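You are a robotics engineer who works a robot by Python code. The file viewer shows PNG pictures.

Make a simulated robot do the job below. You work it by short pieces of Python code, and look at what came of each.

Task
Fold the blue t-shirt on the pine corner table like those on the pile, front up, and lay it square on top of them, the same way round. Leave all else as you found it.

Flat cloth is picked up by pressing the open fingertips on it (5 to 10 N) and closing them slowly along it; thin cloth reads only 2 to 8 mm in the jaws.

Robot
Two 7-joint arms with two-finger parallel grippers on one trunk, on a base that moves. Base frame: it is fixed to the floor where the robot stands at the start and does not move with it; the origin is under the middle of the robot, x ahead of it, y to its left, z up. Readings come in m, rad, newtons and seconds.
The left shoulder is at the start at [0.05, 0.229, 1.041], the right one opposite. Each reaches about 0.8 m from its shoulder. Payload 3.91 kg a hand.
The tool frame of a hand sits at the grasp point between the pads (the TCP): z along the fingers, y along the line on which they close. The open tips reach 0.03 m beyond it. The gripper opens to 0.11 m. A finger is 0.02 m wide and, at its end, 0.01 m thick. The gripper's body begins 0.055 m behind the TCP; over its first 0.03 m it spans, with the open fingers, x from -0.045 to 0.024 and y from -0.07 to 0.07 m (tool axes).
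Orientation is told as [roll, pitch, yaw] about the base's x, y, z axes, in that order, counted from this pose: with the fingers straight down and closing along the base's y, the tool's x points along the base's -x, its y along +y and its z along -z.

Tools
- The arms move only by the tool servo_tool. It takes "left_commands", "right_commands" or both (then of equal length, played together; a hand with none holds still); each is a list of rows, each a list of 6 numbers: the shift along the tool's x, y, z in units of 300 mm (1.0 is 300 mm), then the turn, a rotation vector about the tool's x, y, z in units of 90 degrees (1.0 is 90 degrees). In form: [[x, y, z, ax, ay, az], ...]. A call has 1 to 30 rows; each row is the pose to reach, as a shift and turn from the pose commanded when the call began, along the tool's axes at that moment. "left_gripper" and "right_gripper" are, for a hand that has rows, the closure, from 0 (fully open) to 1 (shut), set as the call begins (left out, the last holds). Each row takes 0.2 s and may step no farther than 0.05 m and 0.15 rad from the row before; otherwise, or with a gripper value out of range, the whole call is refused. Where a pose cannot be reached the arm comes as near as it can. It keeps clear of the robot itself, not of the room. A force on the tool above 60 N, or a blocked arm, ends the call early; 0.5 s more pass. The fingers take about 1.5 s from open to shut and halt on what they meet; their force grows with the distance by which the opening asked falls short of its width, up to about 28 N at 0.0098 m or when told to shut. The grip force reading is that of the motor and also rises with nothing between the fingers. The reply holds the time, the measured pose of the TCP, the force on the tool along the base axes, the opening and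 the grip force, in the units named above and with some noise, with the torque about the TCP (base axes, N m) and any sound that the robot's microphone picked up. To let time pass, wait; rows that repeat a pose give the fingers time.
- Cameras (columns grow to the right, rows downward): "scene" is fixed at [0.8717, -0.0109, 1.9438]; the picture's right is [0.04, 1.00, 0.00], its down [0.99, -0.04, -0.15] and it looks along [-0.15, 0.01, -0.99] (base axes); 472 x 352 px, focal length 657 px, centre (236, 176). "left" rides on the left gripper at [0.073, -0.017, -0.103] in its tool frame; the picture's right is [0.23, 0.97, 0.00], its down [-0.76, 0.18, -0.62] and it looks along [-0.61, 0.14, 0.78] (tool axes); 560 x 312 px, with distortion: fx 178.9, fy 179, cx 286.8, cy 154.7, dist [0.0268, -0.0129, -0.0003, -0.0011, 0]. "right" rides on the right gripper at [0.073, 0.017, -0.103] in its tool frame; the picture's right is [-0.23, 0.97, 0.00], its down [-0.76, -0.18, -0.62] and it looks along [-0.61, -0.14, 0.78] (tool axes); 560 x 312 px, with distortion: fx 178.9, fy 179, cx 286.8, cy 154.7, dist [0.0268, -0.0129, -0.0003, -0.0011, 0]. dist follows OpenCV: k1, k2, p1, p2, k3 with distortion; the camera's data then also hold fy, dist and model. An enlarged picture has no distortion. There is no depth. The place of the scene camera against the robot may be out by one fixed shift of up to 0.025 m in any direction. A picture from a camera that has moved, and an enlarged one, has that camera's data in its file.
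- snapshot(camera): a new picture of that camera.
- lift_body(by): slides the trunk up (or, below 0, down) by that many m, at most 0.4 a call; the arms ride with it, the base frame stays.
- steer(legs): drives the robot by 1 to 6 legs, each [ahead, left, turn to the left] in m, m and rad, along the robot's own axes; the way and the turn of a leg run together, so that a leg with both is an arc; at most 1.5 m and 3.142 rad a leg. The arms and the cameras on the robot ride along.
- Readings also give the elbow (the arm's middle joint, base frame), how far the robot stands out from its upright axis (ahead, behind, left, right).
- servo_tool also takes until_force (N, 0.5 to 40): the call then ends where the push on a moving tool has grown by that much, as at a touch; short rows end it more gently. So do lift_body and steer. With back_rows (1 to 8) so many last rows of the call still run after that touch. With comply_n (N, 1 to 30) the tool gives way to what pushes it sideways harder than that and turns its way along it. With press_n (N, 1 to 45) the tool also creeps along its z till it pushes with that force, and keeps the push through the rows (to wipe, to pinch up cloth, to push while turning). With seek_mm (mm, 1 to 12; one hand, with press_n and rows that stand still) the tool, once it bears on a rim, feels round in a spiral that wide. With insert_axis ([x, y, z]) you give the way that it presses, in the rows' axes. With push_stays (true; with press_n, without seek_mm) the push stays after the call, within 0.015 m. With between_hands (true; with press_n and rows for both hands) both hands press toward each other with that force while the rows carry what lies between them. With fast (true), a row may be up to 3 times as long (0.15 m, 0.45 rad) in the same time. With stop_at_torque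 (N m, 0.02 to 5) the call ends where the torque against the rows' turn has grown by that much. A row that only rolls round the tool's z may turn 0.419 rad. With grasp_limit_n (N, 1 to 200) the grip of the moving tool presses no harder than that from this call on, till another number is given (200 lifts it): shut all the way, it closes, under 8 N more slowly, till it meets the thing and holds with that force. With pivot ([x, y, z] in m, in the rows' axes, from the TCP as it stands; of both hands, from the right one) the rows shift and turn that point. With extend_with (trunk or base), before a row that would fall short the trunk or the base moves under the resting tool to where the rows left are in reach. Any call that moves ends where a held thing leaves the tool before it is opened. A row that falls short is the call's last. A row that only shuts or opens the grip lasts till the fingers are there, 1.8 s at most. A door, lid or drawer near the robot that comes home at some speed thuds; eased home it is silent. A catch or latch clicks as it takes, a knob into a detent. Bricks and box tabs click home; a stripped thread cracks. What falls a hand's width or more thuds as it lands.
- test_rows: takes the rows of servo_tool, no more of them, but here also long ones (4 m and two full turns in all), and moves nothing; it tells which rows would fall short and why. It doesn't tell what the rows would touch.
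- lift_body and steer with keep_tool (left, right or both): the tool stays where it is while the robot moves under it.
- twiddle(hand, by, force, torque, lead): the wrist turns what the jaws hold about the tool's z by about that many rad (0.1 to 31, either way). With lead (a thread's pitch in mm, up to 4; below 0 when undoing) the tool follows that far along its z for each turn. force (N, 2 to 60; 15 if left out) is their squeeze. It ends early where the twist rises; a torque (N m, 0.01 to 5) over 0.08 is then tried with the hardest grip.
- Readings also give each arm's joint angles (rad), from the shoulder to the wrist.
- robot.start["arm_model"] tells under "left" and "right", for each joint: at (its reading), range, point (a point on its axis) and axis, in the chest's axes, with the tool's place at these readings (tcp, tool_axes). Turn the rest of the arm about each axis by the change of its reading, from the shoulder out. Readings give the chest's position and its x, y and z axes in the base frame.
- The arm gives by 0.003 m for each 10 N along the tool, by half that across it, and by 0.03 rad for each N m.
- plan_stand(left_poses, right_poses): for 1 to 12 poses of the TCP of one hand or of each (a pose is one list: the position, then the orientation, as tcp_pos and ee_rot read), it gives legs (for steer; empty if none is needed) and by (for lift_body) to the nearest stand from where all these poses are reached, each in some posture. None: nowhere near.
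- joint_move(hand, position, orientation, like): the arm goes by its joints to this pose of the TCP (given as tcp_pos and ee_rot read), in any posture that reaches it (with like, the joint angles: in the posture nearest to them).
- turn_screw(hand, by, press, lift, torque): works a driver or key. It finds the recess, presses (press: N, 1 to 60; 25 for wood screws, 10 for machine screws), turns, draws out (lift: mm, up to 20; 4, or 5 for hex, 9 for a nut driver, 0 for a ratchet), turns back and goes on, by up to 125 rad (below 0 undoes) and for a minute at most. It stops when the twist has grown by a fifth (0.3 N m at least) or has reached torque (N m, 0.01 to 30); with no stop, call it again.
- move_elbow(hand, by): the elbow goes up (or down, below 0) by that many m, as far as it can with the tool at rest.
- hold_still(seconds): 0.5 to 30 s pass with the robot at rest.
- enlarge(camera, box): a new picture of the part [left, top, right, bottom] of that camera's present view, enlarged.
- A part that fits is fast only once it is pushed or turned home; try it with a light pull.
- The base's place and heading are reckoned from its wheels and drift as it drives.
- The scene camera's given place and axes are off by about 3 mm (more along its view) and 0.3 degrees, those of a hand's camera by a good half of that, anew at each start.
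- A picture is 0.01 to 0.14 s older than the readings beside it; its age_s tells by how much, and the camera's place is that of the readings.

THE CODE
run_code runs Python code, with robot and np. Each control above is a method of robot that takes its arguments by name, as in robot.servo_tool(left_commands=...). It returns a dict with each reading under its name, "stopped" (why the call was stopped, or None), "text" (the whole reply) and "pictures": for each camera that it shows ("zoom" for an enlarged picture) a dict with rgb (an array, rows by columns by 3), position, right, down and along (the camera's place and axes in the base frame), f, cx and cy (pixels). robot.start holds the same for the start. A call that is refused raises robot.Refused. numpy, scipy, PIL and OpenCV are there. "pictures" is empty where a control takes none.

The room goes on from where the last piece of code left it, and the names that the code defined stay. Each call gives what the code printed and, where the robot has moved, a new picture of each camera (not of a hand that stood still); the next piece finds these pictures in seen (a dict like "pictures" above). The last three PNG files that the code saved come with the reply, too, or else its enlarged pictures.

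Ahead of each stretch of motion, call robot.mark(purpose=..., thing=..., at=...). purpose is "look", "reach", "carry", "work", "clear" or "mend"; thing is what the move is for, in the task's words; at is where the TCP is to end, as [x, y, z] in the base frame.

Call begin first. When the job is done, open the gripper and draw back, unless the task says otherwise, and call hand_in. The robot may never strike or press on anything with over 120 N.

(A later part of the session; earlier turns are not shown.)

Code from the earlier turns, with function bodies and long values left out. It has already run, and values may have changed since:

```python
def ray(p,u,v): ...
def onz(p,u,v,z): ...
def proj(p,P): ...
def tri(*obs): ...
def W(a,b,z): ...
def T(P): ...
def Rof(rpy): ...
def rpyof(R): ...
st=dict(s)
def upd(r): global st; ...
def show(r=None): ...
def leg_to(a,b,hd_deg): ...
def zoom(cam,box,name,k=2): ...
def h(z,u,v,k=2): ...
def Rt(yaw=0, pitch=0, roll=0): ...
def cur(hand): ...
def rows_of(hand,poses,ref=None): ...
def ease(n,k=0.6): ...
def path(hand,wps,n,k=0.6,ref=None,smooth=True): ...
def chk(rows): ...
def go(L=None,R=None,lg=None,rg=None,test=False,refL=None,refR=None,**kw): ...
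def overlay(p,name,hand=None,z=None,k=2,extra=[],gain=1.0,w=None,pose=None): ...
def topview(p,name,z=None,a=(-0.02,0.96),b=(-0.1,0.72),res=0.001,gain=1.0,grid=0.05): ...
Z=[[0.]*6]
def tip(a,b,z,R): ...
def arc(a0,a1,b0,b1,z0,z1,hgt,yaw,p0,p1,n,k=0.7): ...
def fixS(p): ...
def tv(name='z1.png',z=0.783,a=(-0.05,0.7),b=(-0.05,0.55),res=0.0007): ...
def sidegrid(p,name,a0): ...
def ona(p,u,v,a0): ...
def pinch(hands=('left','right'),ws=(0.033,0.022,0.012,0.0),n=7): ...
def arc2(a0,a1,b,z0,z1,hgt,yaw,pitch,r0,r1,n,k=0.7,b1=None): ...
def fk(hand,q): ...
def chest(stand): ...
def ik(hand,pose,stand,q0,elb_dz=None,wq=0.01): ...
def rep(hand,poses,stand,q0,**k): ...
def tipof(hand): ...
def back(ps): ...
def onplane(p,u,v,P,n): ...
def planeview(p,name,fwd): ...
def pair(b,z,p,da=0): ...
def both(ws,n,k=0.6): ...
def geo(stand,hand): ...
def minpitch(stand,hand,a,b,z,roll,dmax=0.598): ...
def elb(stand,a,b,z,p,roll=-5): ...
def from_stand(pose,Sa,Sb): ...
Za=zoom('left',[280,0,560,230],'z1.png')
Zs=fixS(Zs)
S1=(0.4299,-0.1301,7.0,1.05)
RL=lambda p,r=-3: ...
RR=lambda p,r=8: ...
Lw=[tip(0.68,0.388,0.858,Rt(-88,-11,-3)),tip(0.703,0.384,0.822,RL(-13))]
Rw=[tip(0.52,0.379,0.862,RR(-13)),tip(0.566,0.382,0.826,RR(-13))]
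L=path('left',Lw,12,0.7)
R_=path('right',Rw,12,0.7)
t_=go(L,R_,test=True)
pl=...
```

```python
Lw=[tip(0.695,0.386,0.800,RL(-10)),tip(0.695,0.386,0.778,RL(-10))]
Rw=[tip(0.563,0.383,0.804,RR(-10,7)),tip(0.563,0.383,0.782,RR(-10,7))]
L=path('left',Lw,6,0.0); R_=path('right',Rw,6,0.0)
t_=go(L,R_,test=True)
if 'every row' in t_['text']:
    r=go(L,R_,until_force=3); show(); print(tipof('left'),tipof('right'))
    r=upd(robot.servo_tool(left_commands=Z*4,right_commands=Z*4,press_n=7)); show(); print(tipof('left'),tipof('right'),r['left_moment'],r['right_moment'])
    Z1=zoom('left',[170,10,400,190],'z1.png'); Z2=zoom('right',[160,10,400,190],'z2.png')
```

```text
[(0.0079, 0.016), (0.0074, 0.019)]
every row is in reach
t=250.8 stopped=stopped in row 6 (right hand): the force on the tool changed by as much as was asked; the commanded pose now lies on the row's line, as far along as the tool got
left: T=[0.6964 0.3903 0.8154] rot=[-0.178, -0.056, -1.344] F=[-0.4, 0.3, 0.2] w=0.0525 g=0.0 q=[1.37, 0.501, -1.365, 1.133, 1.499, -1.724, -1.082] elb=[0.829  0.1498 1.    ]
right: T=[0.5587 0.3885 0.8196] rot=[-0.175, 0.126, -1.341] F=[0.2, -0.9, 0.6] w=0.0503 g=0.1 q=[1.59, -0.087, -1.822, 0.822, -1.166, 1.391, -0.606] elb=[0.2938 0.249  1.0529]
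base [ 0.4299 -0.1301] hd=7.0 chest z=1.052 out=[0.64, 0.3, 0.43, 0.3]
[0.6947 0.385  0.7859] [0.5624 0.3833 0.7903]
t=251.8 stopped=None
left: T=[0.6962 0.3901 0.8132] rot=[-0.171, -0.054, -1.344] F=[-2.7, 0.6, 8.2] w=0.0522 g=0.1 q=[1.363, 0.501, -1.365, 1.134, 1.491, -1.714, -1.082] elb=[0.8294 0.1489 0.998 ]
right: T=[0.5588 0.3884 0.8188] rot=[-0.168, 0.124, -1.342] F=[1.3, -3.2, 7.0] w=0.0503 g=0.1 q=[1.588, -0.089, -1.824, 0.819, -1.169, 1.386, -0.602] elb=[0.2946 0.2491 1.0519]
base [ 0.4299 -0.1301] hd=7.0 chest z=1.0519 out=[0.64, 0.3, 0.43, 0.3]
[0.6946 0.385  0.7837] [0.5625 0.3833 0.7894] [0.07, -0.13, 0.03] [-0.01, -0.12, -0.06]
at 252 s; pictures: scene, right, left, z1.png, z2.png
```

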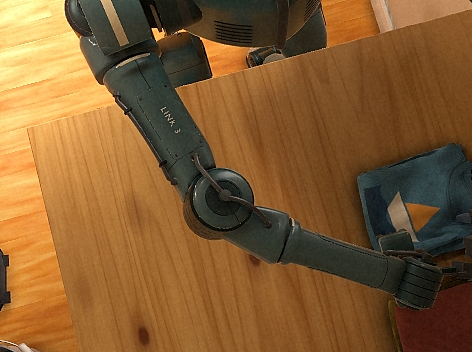

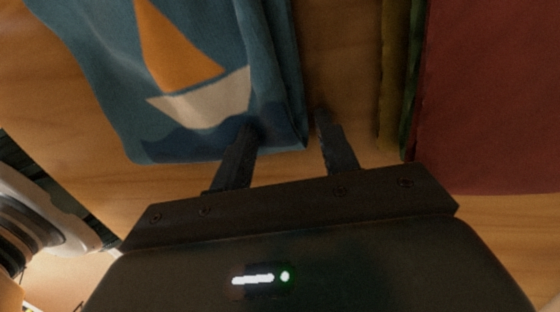

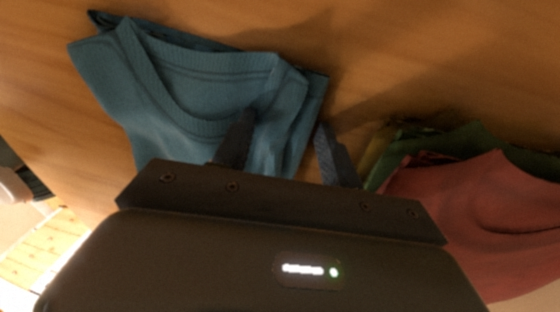

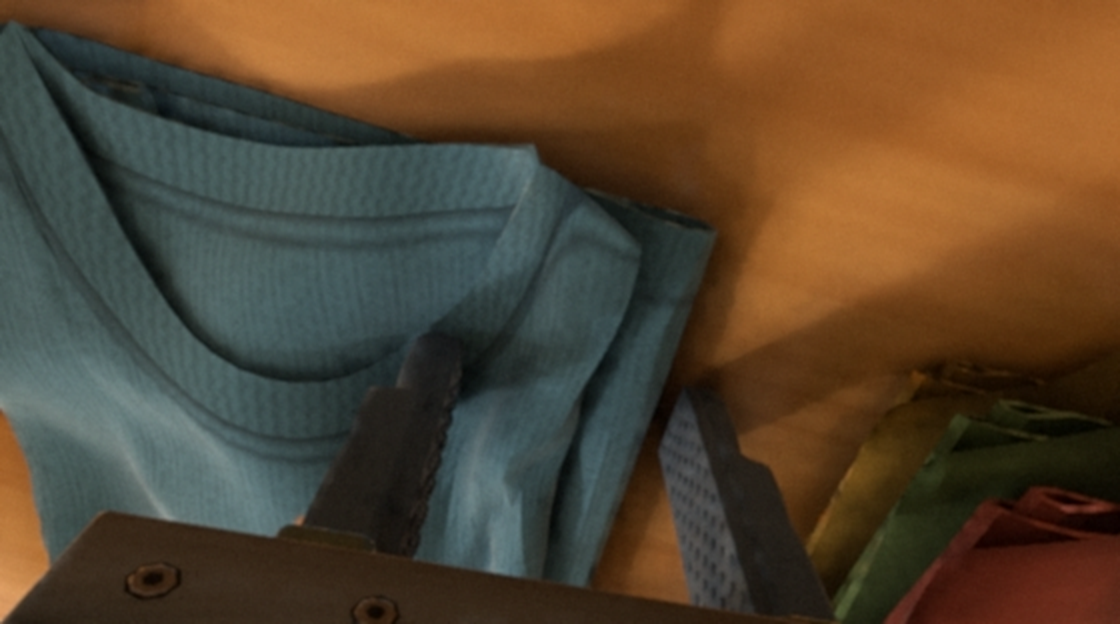

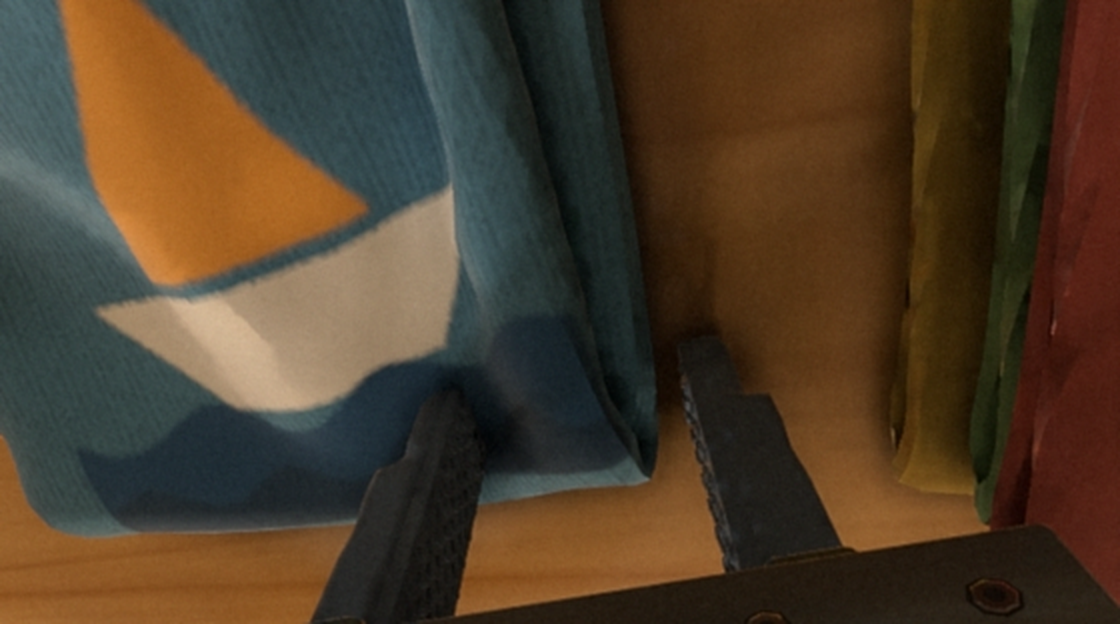

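```python
for w,p in [(0.040,-12.5),(0.029,-16),(0.019,-17),(0.0,-17)]:
    zl=tipof('left')[2]; zr=tipof('right')[2]
    L=[tip(0.695,0.3855,zl,RL(p))]; R_=[tip(0.563,0.3835,zr,RR(p,7))]
    if p==-17 and w==0.0:
        r=upd(robot.servo_tool(left_commands=Z,right_commands=Z,left_gripper=1.0,right_gripper=1.0,press_n=7))
    else:
        r=go(L*2,R_*2,lg=w,rg=w,press_n=7)
    print(w,r['time'],r['stopped'],[(r[h_+'_grip_width'],r[h_+'_grasp_force'],r[h_+'_contact_force'],tipof(h_)) for h_ in ('left','right')])
show()
Z1=zoom('left',[170,10,400,190],'z1.png'); Z2=zoom('right',[160,10,400,190],'z2.png')
```

```text
0.04 252.5 None [(0.0407, 2.2, [3.5, 2.2, 7.3], array([0.6943, 0.3883, 0.7842])), (0.0407, 2.1, [4.0, -0.9, 8.6], array([0.5629, 0.3864, 0.7901]))]
0.029 253.4 None [(0.0289, 1.9, [4.5, 1.0, 6.0], array([0.6953, 0.3855, 0.7847])), (0.0292, 1.9, [5.1, -0.5, 6.4], array([0.5625, 0.3836, 0.7906]))]
0.019 254.7 stopped in row 2 (right hand): the held thing left the tool; the commanded pose is now the measured one [(0.0192, 1.3, [-0.5, -0.1, 1.2], array([0.6953, 0.3828, 0.7847])), (0.0196, 1.4, [-0.4, -1.3, 1.4], array([0.5633, 0.3821, 0.7904]))]
0.0 255.8 None [(0.0081, 23.3, [-0.4, -0.8, 6.9], array([0.6952, 0.3822, 0.7839])), (0.0089, 27.2, [-0.6, -1.2, 7.8], array([0.5634, 0.3804, 0.7911]))]
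t=255.8 stopped=None
left: T=[0.6965 0.3911 0.8125] rot=[-0.304, -0.044, -1.339] F=[-0.4, -0.8, 6.9] w=0.0081 g=23.3 q=[1.379, 0.403, -1.379, 0.944, 1.522, -1.824, -1.157] elb=[0.8031 0.1643 0.9999]
right: T=[0.5599 0.3896 0.8194] rot=[-0.314, 0.126, -1.341] F=[-0.6, -1.2, 7.8] w=0.0089 g=27.2 q=[1.529, -0.206, -1.784, 0.515, -1.096, 1.562, -0.773] elb=[0.3294 0.2369 1.0351]
base [ 0.4299 -0.1301] hd=7.0 chest z=1.0519 out=[0.66, 0.3, 0.4, 0.3]
at 256 s; pictures: scene, right, left, z1.png, z2.png
```

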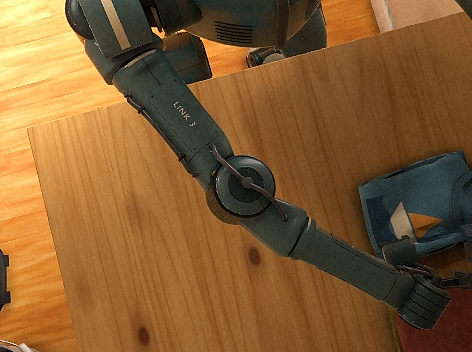

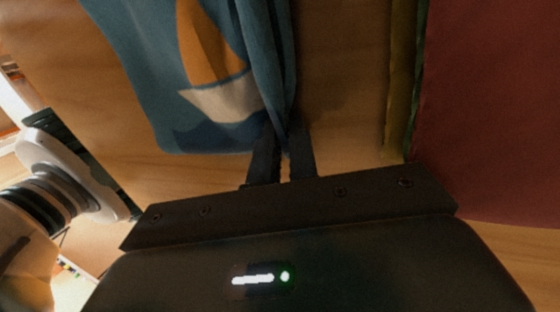

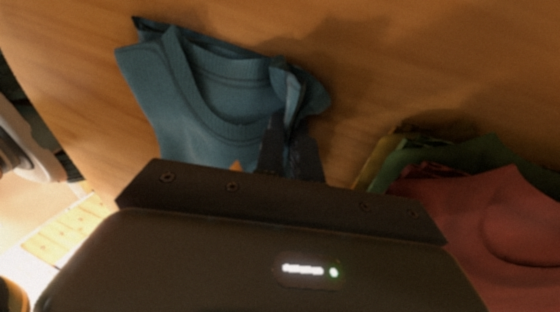

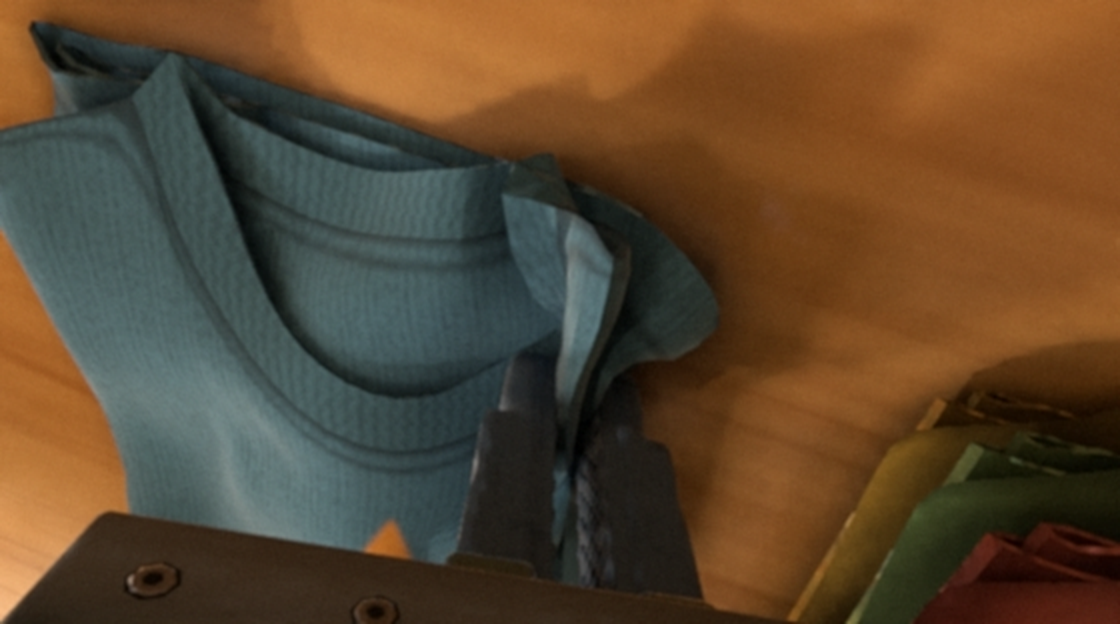

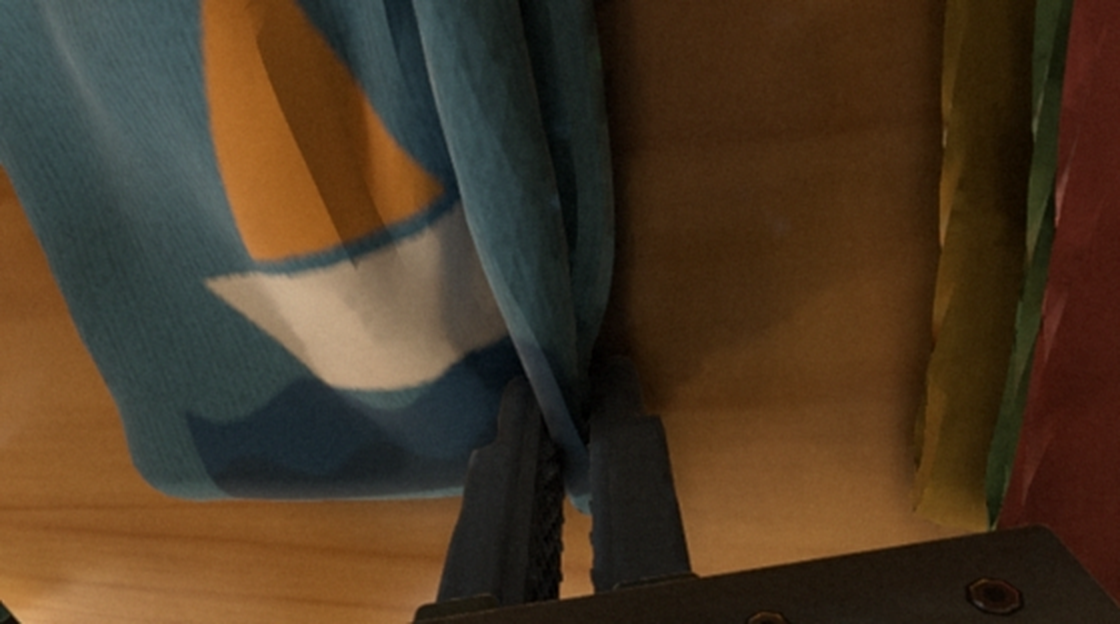

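```python
tv('z0.png',z=0.79,a=(0.45,0.82),b=(0.15,0.58),res=0.0005)
ps=fixS(robot.snapshot(camera='scene')['pictures']['scene'])
print([T(onz(ps,u,v,0.79)).round(3) for u,v in [(359,185),(462,152)]])
Lw=[tip(0.695,0.390,0.815,RL(-14)),tip(0.693,0.418,0.852,RL(-8,-2))]
Rw=[tip(0.562,0.388,0.821,RR(-14,8)),tip(0.559,0.416,0.858,RR(-8,10))]
L=path('left',Lw,8,0.7); R_=path('right',Rw,8,0.7)
t_=go(L,R_,test=True)
if 'every row' in t_['text']:
    robot.mark(purpose='carry',thing='blue t-shirt (draw it up onto the pile)',at=[float(x) for x in tip(0.688,0.595,0.845,RL(33,3))[0]])
    r=go(L,R_); show(); print(tipof('left'),tipof('right'))
    tv('z1.png',z=0.79,a=(0.45,0.82),b=(0.15,0.58),res=0.0005)
    Z1=zoom('left',[120,0,440,200],'z2.png'); Z2=zoom('right',[120,0,440,200],'z3.png')
```

```text
[array([0.545, 0.255, 0.79 ]), array([0.74 , 0.247, 0.79 ])]
[(0.013, 0.031), (0.0128, 0.032)]
every row is in reach
t=257.9 stopped=None
left: T=[0.6939 0.4216 0.8777] rot=[-0.138, -0.035, -1.344] F=[-0.2, -0.6, -0.7] w=0.0078 g=22.2 q=[1.484, 0.407, -1.326, 0.977, 1.475, -1.81, -1.136] elb=[0.8044 0.1676 1.0309]
right: T=[0.5548 0.4207 0.8835] rot=[-0.133, 0.171, -1.337] F=[-0.4, -0.3, -0.6] w=0.0081 g=25.8 q=[1.674, -0.099, -1.759, 0.698, -1.141, 1.471, -0.693] elb=[0.2983 0.247  1.0792]
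base [ 0.4299 -0.1301] hd=7.0 chest z=1.0522 out=[0.66, 0.3, 0.4, 0.3]
[0.6929 0.4175 0.848 ] [0.5598 0.4167 0.8542]
at 258 s; pictures: scene, right, left, z1.png, z2.png, z3.png
```

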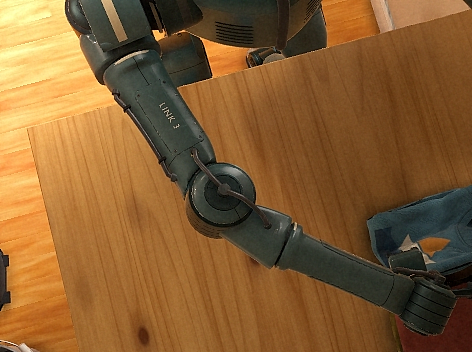

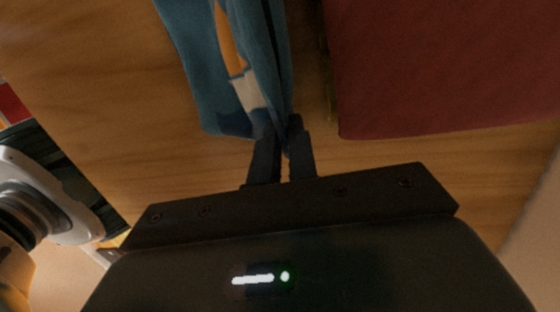

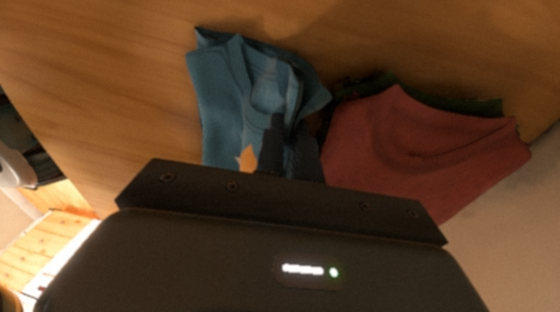

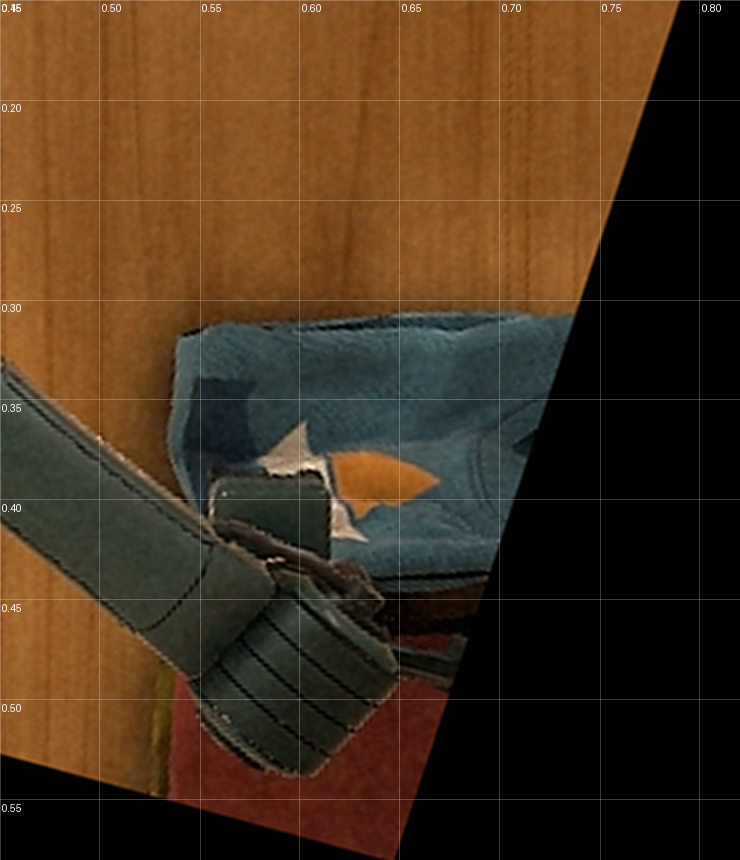

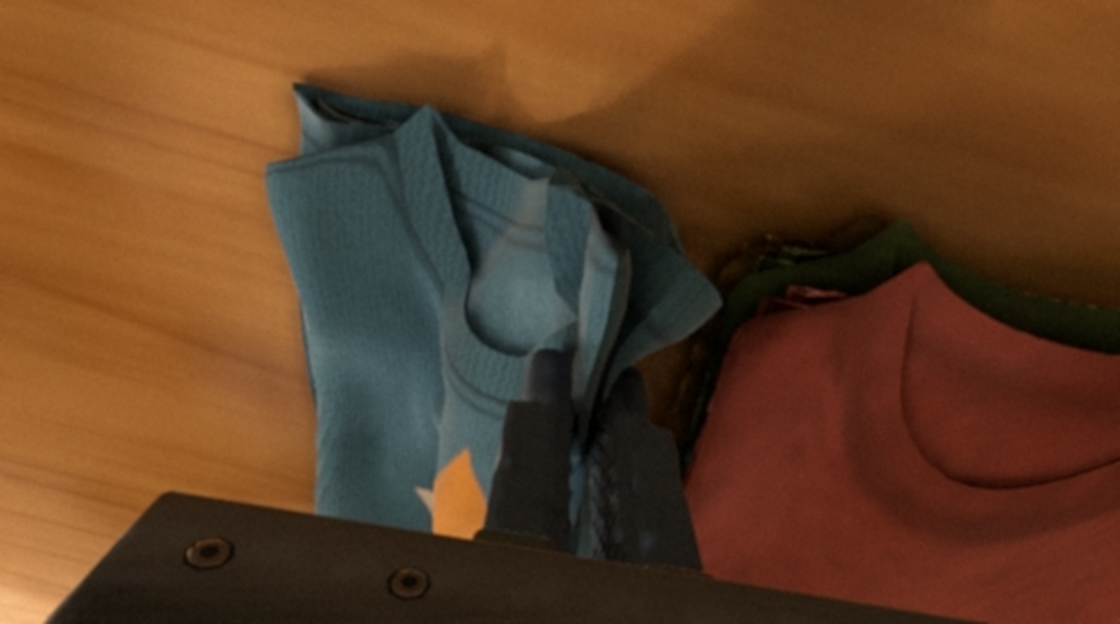

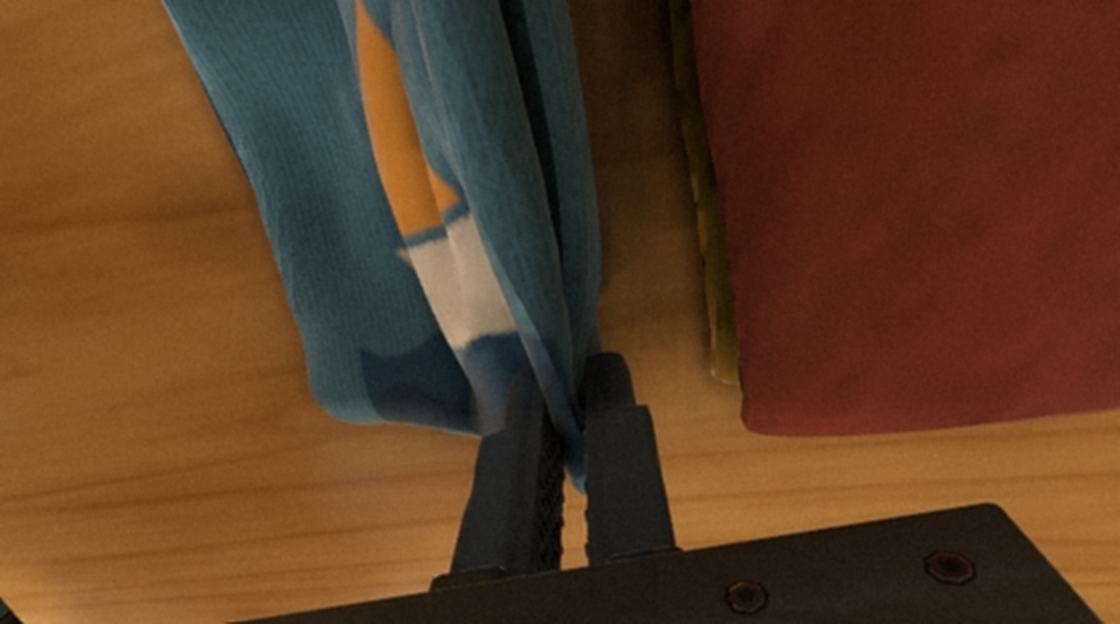

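```python
red0=fixS(robot.snapshot(camera='scene')['pictures']['scene'])
Lw=[tip(0.691,0.465,0.872,RL(3,-1)),tip(0.689,0.520,0.878,RL(16,1))]
Rw=[tip(0.557,0.465,0.877,RR(3,11)),tip(0.555,0.521,0.882,RR(17,13))]
L=path('left',Lw,12,0.6); R_=path('right',Rw,12,0.6)
t_=go(L,R_,test=True)
if 'every row' in t_['text']:
    r=go(L,R_); show(); print(tipof('left'),tipof('right'))
    tv('z1.png',z=0.79,a=(0.45,0.82),b=(0.25,0.6),res=0.0005)
    Z1=zoom('left',[120,0,440,200],'z2.png'); Z2=zoom('right',[120,0,440,200],'z3.png')
```

```text
[(0.0106, 0.047), (0.0108, 0.048)]
every row is in reach
t=260.7 stopped=None
left: T=[0.6884 0.513  0.9068] rot=[0.279, 0.017, -1.34] F=[0.0, -1.6, -0.3] w=0.0078 g=21.8 q=[1.546, 0.328, -1.351, 0.869, 1.29, -1.468, -1.175] elb=[0.7824 0.1791 1.049 ]
right: T=[0.5484 0.5118 0.9095] rot=[0.293, 0.229, -1.342] F=[-0.9, 1.2, -0.8] w=0.0078 g=24.5 q=[1.728, -0.084, -1.833, 0.675, -1.344, 1.164, -0.658] elb=[0.2924 0.2467 1.0939]
base [ 0.4299 -0.1301] hd=7.0 chest z=1.0518 out=[0.71, 0.3, 0.38, 0.3]
[0.689  0.5212 0.878 ] [0.5549 0.5205 0.8815]
at 261 s; pictures: scene, right, left, z1.png, z2.png, z3.png
```

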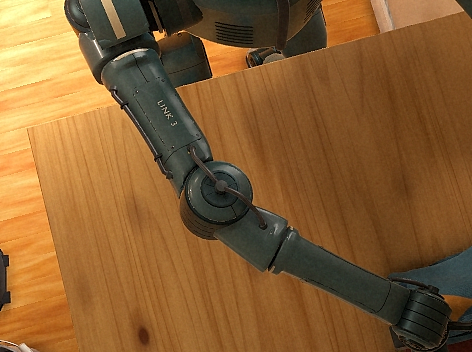

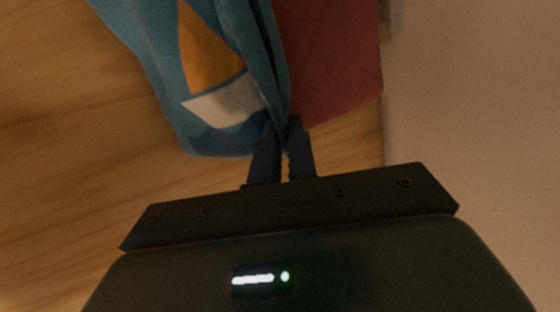

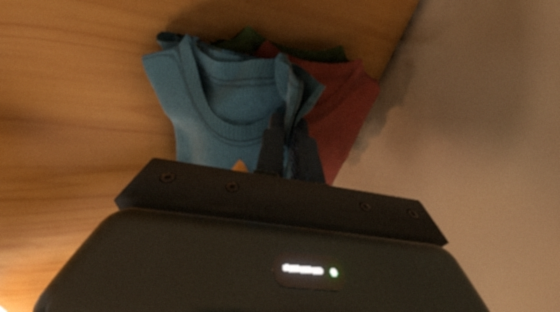

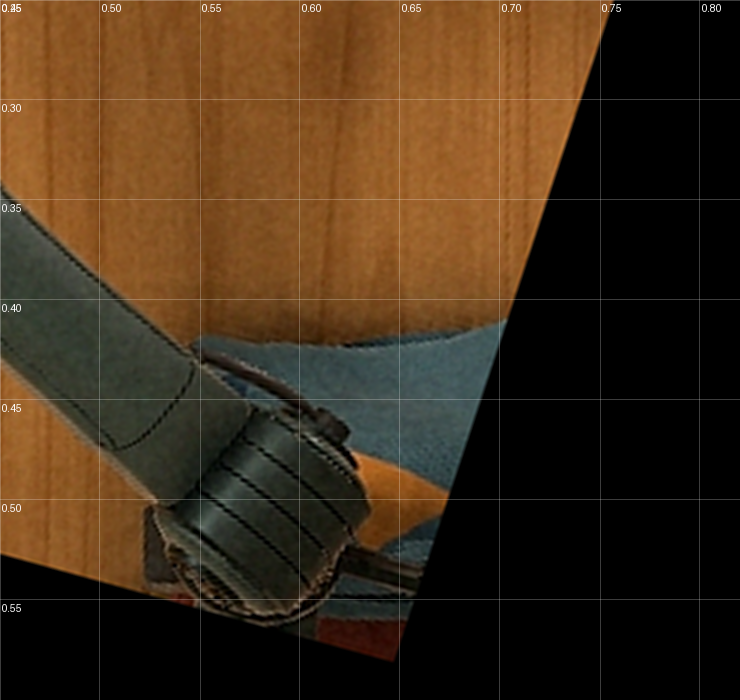

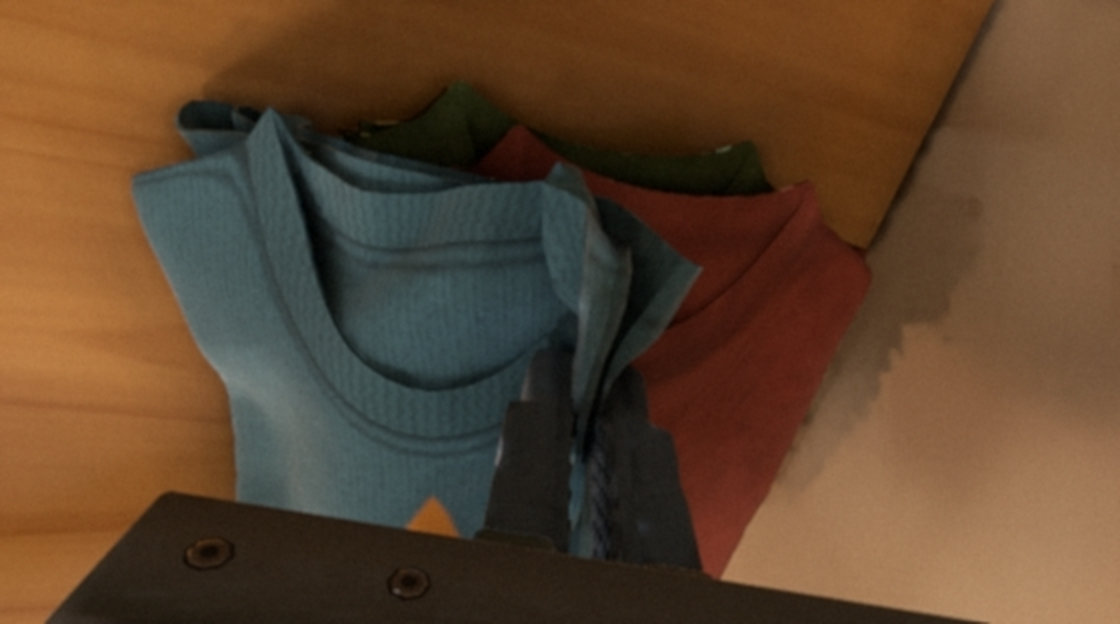

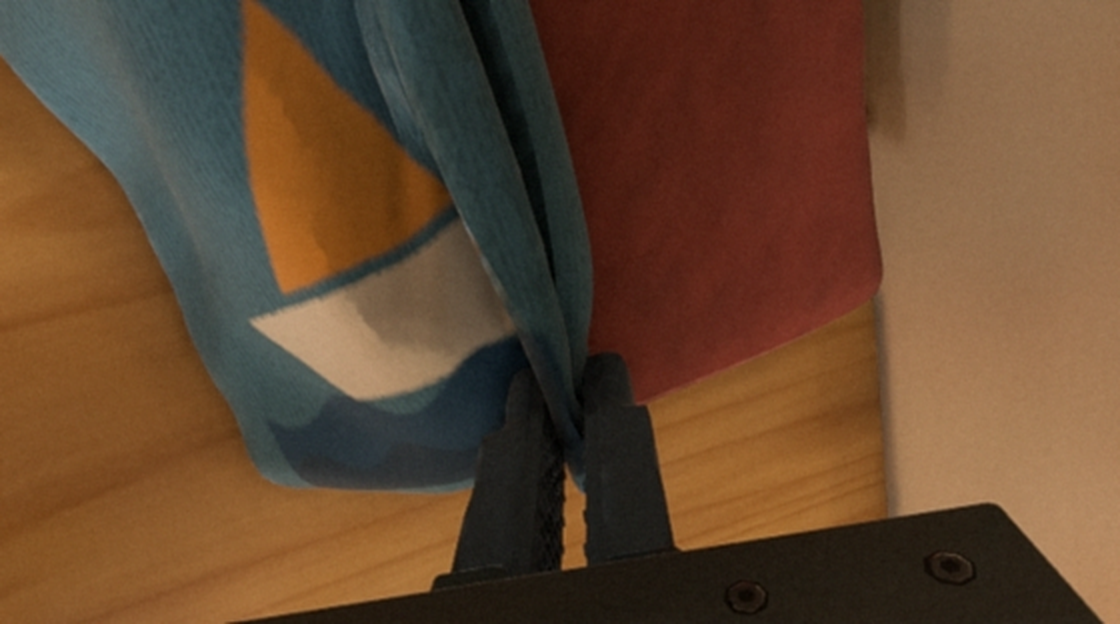

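```python
for nm,Zx,uv in [('red near collar tip',Z1,(520,126)),('red far collar tip',Z1,(808,181)),('red far shoulder',Z1,(870,268)),('red far fold corner',Z2,(882,288)),('red fold edge',Z2,(650,400)),('red far edge',Z2,(863,10))]:
    print(nm,[T(onz(*h(Zx,*uv),z)).round(3) for z in (0.82,0.826,0.832)])
print('green tips',[T(onz(*h(Z1,*uv),0.808)).round(3) for uv in [(458,82),(750,142)]],[T(onz(*h(Za,*uv),0.808)).round(3) for uv in [(668,63),(910,203)]])
for a,b in [((520,126),(708,85)),((808,181),(960,243)),((458,82),(668,63)),((750,142),(910,203))]:
    X,e=tri(h(Z1,*a),h(Za,*b)); print(T(X).round(3),e)
print('blue fold edge',[T(onz(*h(Z2,270,482),z)).round(3) for z in (0.81,0.825)],[T(onz(*h(Z2,440,492),z)).round(3) for z in (0.84,0.855)])
print('blue collar tip',[T(onz(*h(Z1,271,108),z)).round(3) for z in (0.825,0.84)])
```

```text
red near collar tip [array([0.738, 0.508, 0.82 ]), array([0.739, 0.506, 0.826]), array([0.739, 0.505, 0.832])]
red far collar tip [array([0.741, 0.608, 0.82 ]), array([0.742, 0.603, 0.826]), array([0.743, 0.599, 0.832])]
red far shoulder [array([0.718, 0.652, 0.82 ]), array([0.719, 0.646, 0.826]), array([0.72 , 0.64 , 0.832])]
red far fold corner [array([0.536, 0.659, 0.82 ]), array([0.538, 0.655, 0.826]), array([0.54 , 0.65 , 0.832])]
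red fold edge [array([0.525, 0.555, 0.82 ]), array([0.527, 0.553, 0.826]), array([0.529, 0.551, 0.832])]
red far edge [array([0.629, 0.659, 0.82 ]), array([0.628, 0.654, 0.826]), array([0.627, 0.649, 0.832])]
green tips [array([0.744, 0.491, 0.808]), array([0.747, 0.588, 0.808])] [array([0.743, 0.489, 0.808]), array([0.746, 0.585, 0.808])]
[0.74  0.507 0.808] [0.0048, 0.0048]
[0.743 0.612 0.81 ] [0.0036, 0.0036]
[0.744 0.492 0.803] [0.0005, 0.0005]
[0.748 0.591 0.802] [0.0007, 0.0007]
blue fold edge [array([0.543, 0.408, 0.81 ]), array([0.546, 0.414, 0.825])] [array([0.527, 0.469, 0.84 ]), array([0.532, 0.471, 0.855])]
blue collar tip [array([0.731, 0.446, 0.825]), array([0.733, 0.448, 0.84 ])]
at 261 s; pictures: none, as the robot has not moved
```

```python
def marks(Zl,uvs,z=0.826): return [T(onz(*h(Zl,*uv),z)).round(3) for uv in uvs]
robot.mark(purpose='carry',thing='blue t-shirt (lift it clear of the pile edge)',at=[float(x) for x in tip(0.689,0.535,0.925,RL(18,2))[0]])
Lw=[tip(0.690,0.523,0.900,RL(16,1)),tip(0.691,0.532,0.922,RL(18,2))]
Rw=[tip(0.556,0.522,0.903,RR(17,14)),tip(0.557,0.531,0.925,RR(19,15))]
L=path('left',Lw,7,0.7); R_=path('right',Rw,7,0.7)
t_=go(L,R_,test=True)
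if 'every row' in t_['text']:
    r=go(L,R_); show(); print(tipof('left'),tipof('right'))
    tv('z1.png',z=0.82,a=(0.45,0.82),b=(0.25,0.6),res=0.0005)
    Z1=zoom('left',[140,0,420,180],'z2.png'); Z2=zoom('right',[140,0,420,180],'z3.png')
```

```text
[(0.0088, 0.014), (0.0086, 0.014)]
every row is in reach
t=262.8 stopped=None
left: T=[0.6898 0.5221 0.9509] rot=[0.314, 0.035, -1.341] F=[0.1, -1.6, -0.8] w=0.0078 g=22.3 q=[1.618, 0.293, -1.33, 0.805, 1.279, -1.504, -1.211] elb=[0.7721 0.1827 1.071 ]
right: T=[0.5498 0.5214 0.9522] rot=[0.333, 0.258, -1.349] F=[-0.8, 1.2, -0.5] w=0.0078 g=24.1 q=[1.782, -0.096, -1.801, 0.627, -1.333, 1.189, -0.675] elb=[0.2962 0.2426 1.111 ]
base [ 0.4299 -0.1301] hd=7.0 chest z=1.0518 out=[0.72, 0.3, 0.37, 0.3]
[0.6908 0.5314 0.9224] [0.557  0.5312 0.9248]
at 263 s; pictures: scene, right, left, z1.png, z2.png, z3.png
```

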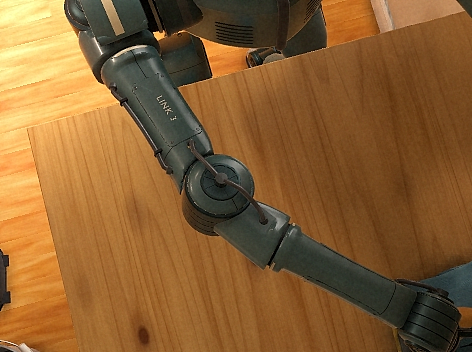

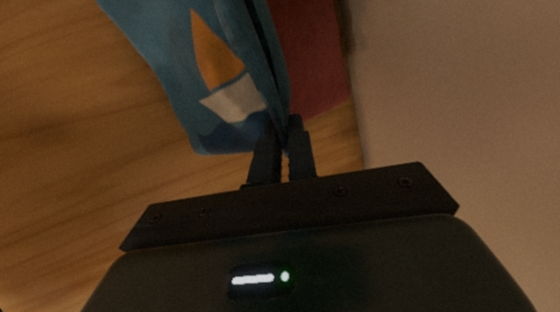

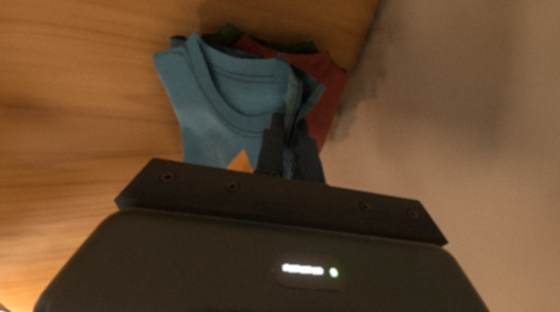

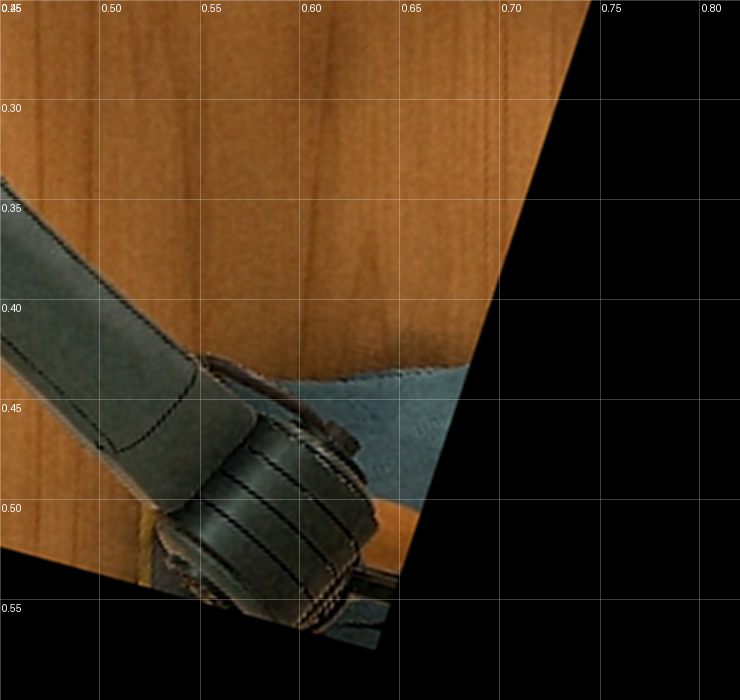

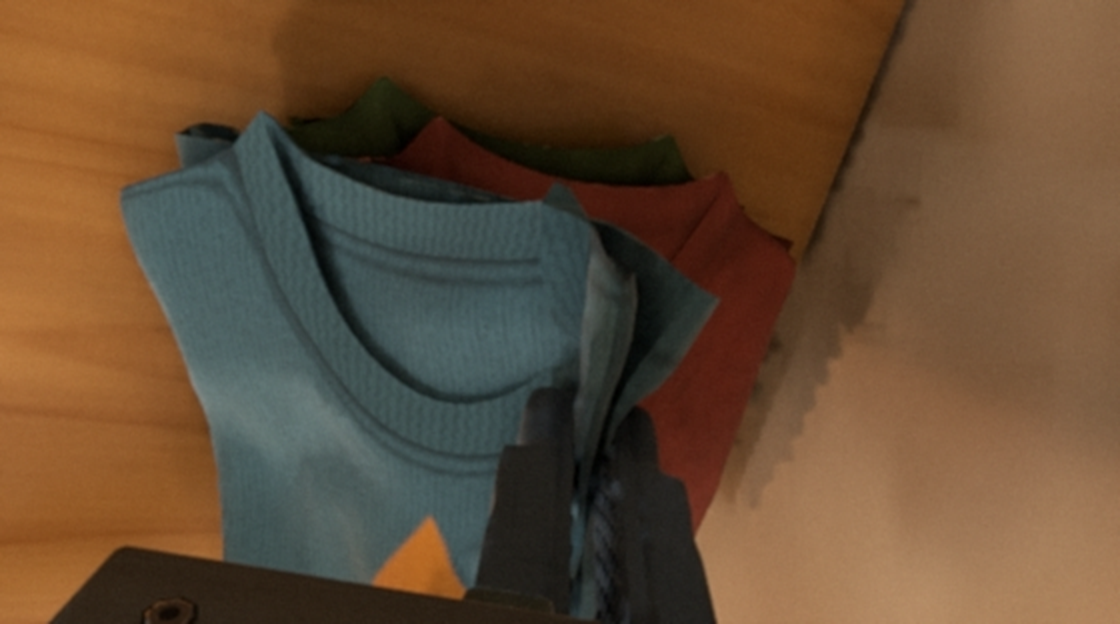

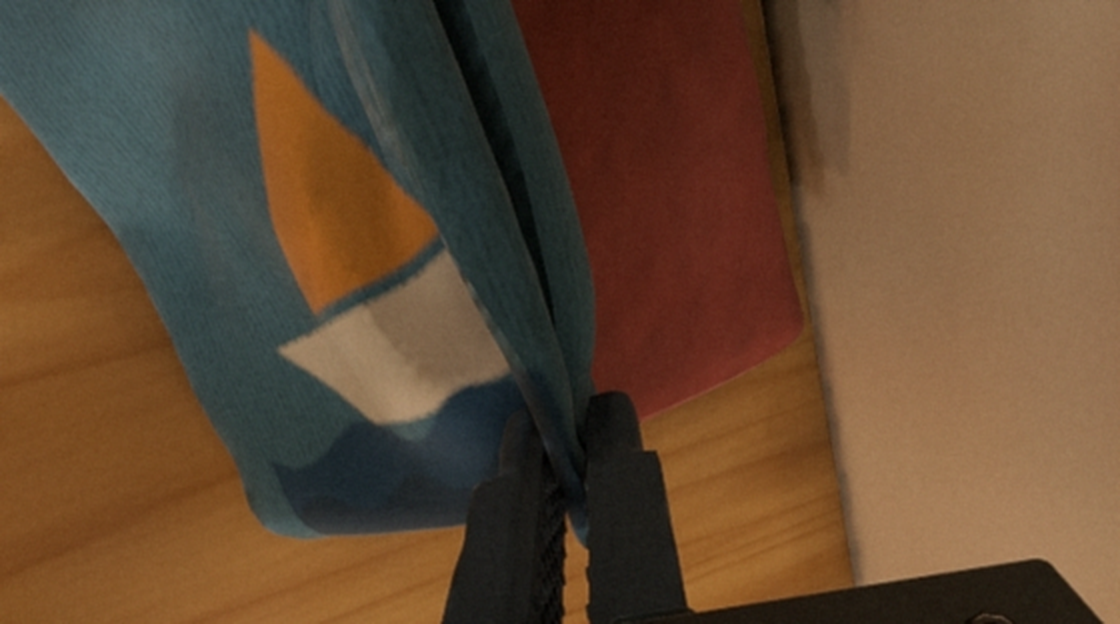

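```python
print('red',marks(Z1,[(440,117),(722,172),(795,265)]),marks(Z2,[(805,328)]))
print('green',marks(Z1,[(385,77),(670,137)],0.803))
# trailing edge: rays vs. length from the pinch
for nm,Zx,uv,hand in [('collar-half near shoulder',Z1,(122,190),'left'),('hem near corner',Z1,(178,134),'left'),('fold near corner',Z2,(270,530),'right')]:
    print(nm,[ (T(onz(*h(Zx,*uv),z)).round(3), round(float(np.hypot(*(T(onz(*h(Zx,*uv),z))-tipof(hand))[1:])),3)) for z in (0.80,0.82,0.84,0.86)])
Zs=fixS(zoom('scene',[380,240,472,352],'z1.png'))
```

```text
red [array([0.739, 0.507, 0.826]), array([0.741, 0.603, 0.826]), array([0.716, 0.648, 0.826])] [array([0.54 , 0.653, 0.826])]
green [array([0.744, 0.493, 0.803]), array([0.746, 0.592, 0.803])]
collar-half near shoulder [(array([0.699, 0.418, 0.8  ]), 0.167), (array([0.704, 0.423, 0.82 ]), 0.149), (array([0.709, 0.427, 0.84 ]), 0.133), (array([0.713, 0.432, 0.86 ]), 0.117)]
hem near corner [(array([0.717, 0.435, 0.8  ]), 0.156), (array([0.72 , 0.438, 0.82 ]), 0.138), (array([0.724, 0.442, 0.84 ]), 0.122), (array([0.727, 0.445, 0.86 ]), 0.107)]
fold near corner [(array([0.536, 0.416, 0.8  ]), 0.17), (array([0.54 , 0.423, 0.82 ]), 0.151), (array([0.545, 0.429, 0.84 ]), 0.133), (array([0.549, 0.435, 0.86 ]), 0.116)]
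at 263 s; pictures: z1.png
```

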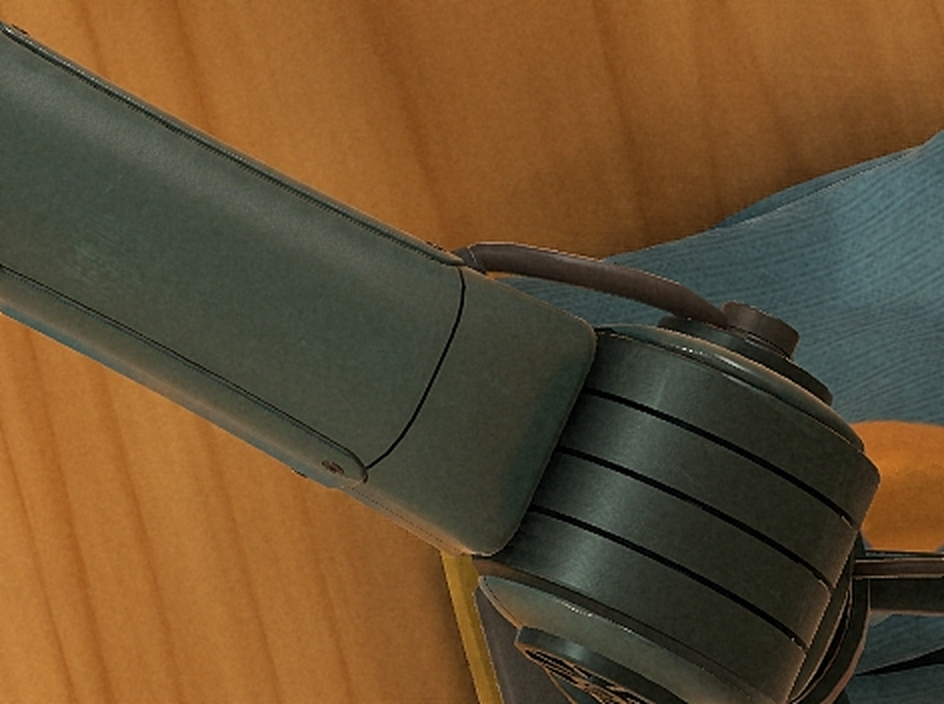

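```python
robot.mark(purpose='carry',thing='blue t-shirt (lay it on the pile)',at=[float(x) for x in tip(0.691,0.601,0.845,RL(35,3))[0]])
Lw=[tip(0.691,0.540,0.937,RL(20,2)),tip(0.691,0.558,0.942,RL(24,2))]
Rw=[tip(0.557,0.540,0.940,RR(21,16)),tip(0.557,0.559,0.944,RR(25,17))]
L=path('left',Lw,7,0.7); R_=path('right',Rw,7,0.7)
t_=go(L,R_,test=True)
if 'every row' in t_['text']:
    r=go(L,R_); show(); print(tipof('left'),tipof('right'))
    tv('z1.png',z=0.83,a=(0.45,0.82),b=(0.25,0.6),res=0.0005)
    Z1=zoom('left',[140,0,420,180],'z2.png'); Z2=zoom('right',[140,0,420,180],'z3.png')
```

```text
[(0.0063, 0.023), (0.0066, 0.024)]
every row is in reach
t=264.6 stopped=None
left: T=[0.6901 0.5457 0.969 ] rot=[0.414, 0.038, -1.347] F=[0.6, -2.3, -0.4] w=0.0078 g=22.1 q=[1.639, 0.255, -1.314, 0.724, 1.243, -1.419, -1.258] elb=[0.7612 0.1863 1.0768]
right: T=[0.5492 0.5467 0.9704] rot=[0.431, 0.295, -1.34] F=[-0.8, 1.7, -0.8] w=0.0078 g=23.8 q=[1.785, -0.12, -1.798, 0.541, -1.36, 1.122, -0.71] elb=[0.3031 0.2397 1.1119]
base [ 0.4299 -0.1301] hd=7.0 chest z=1.0518 out=[0.73, 0.3, 0.36, 0.3]
[0.6911 0.5578 0.9416] [0.5571 0.5592 0.9443]
at 265 s; pictures: scene, right, left, z1.png, z2.png, z3.png
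```

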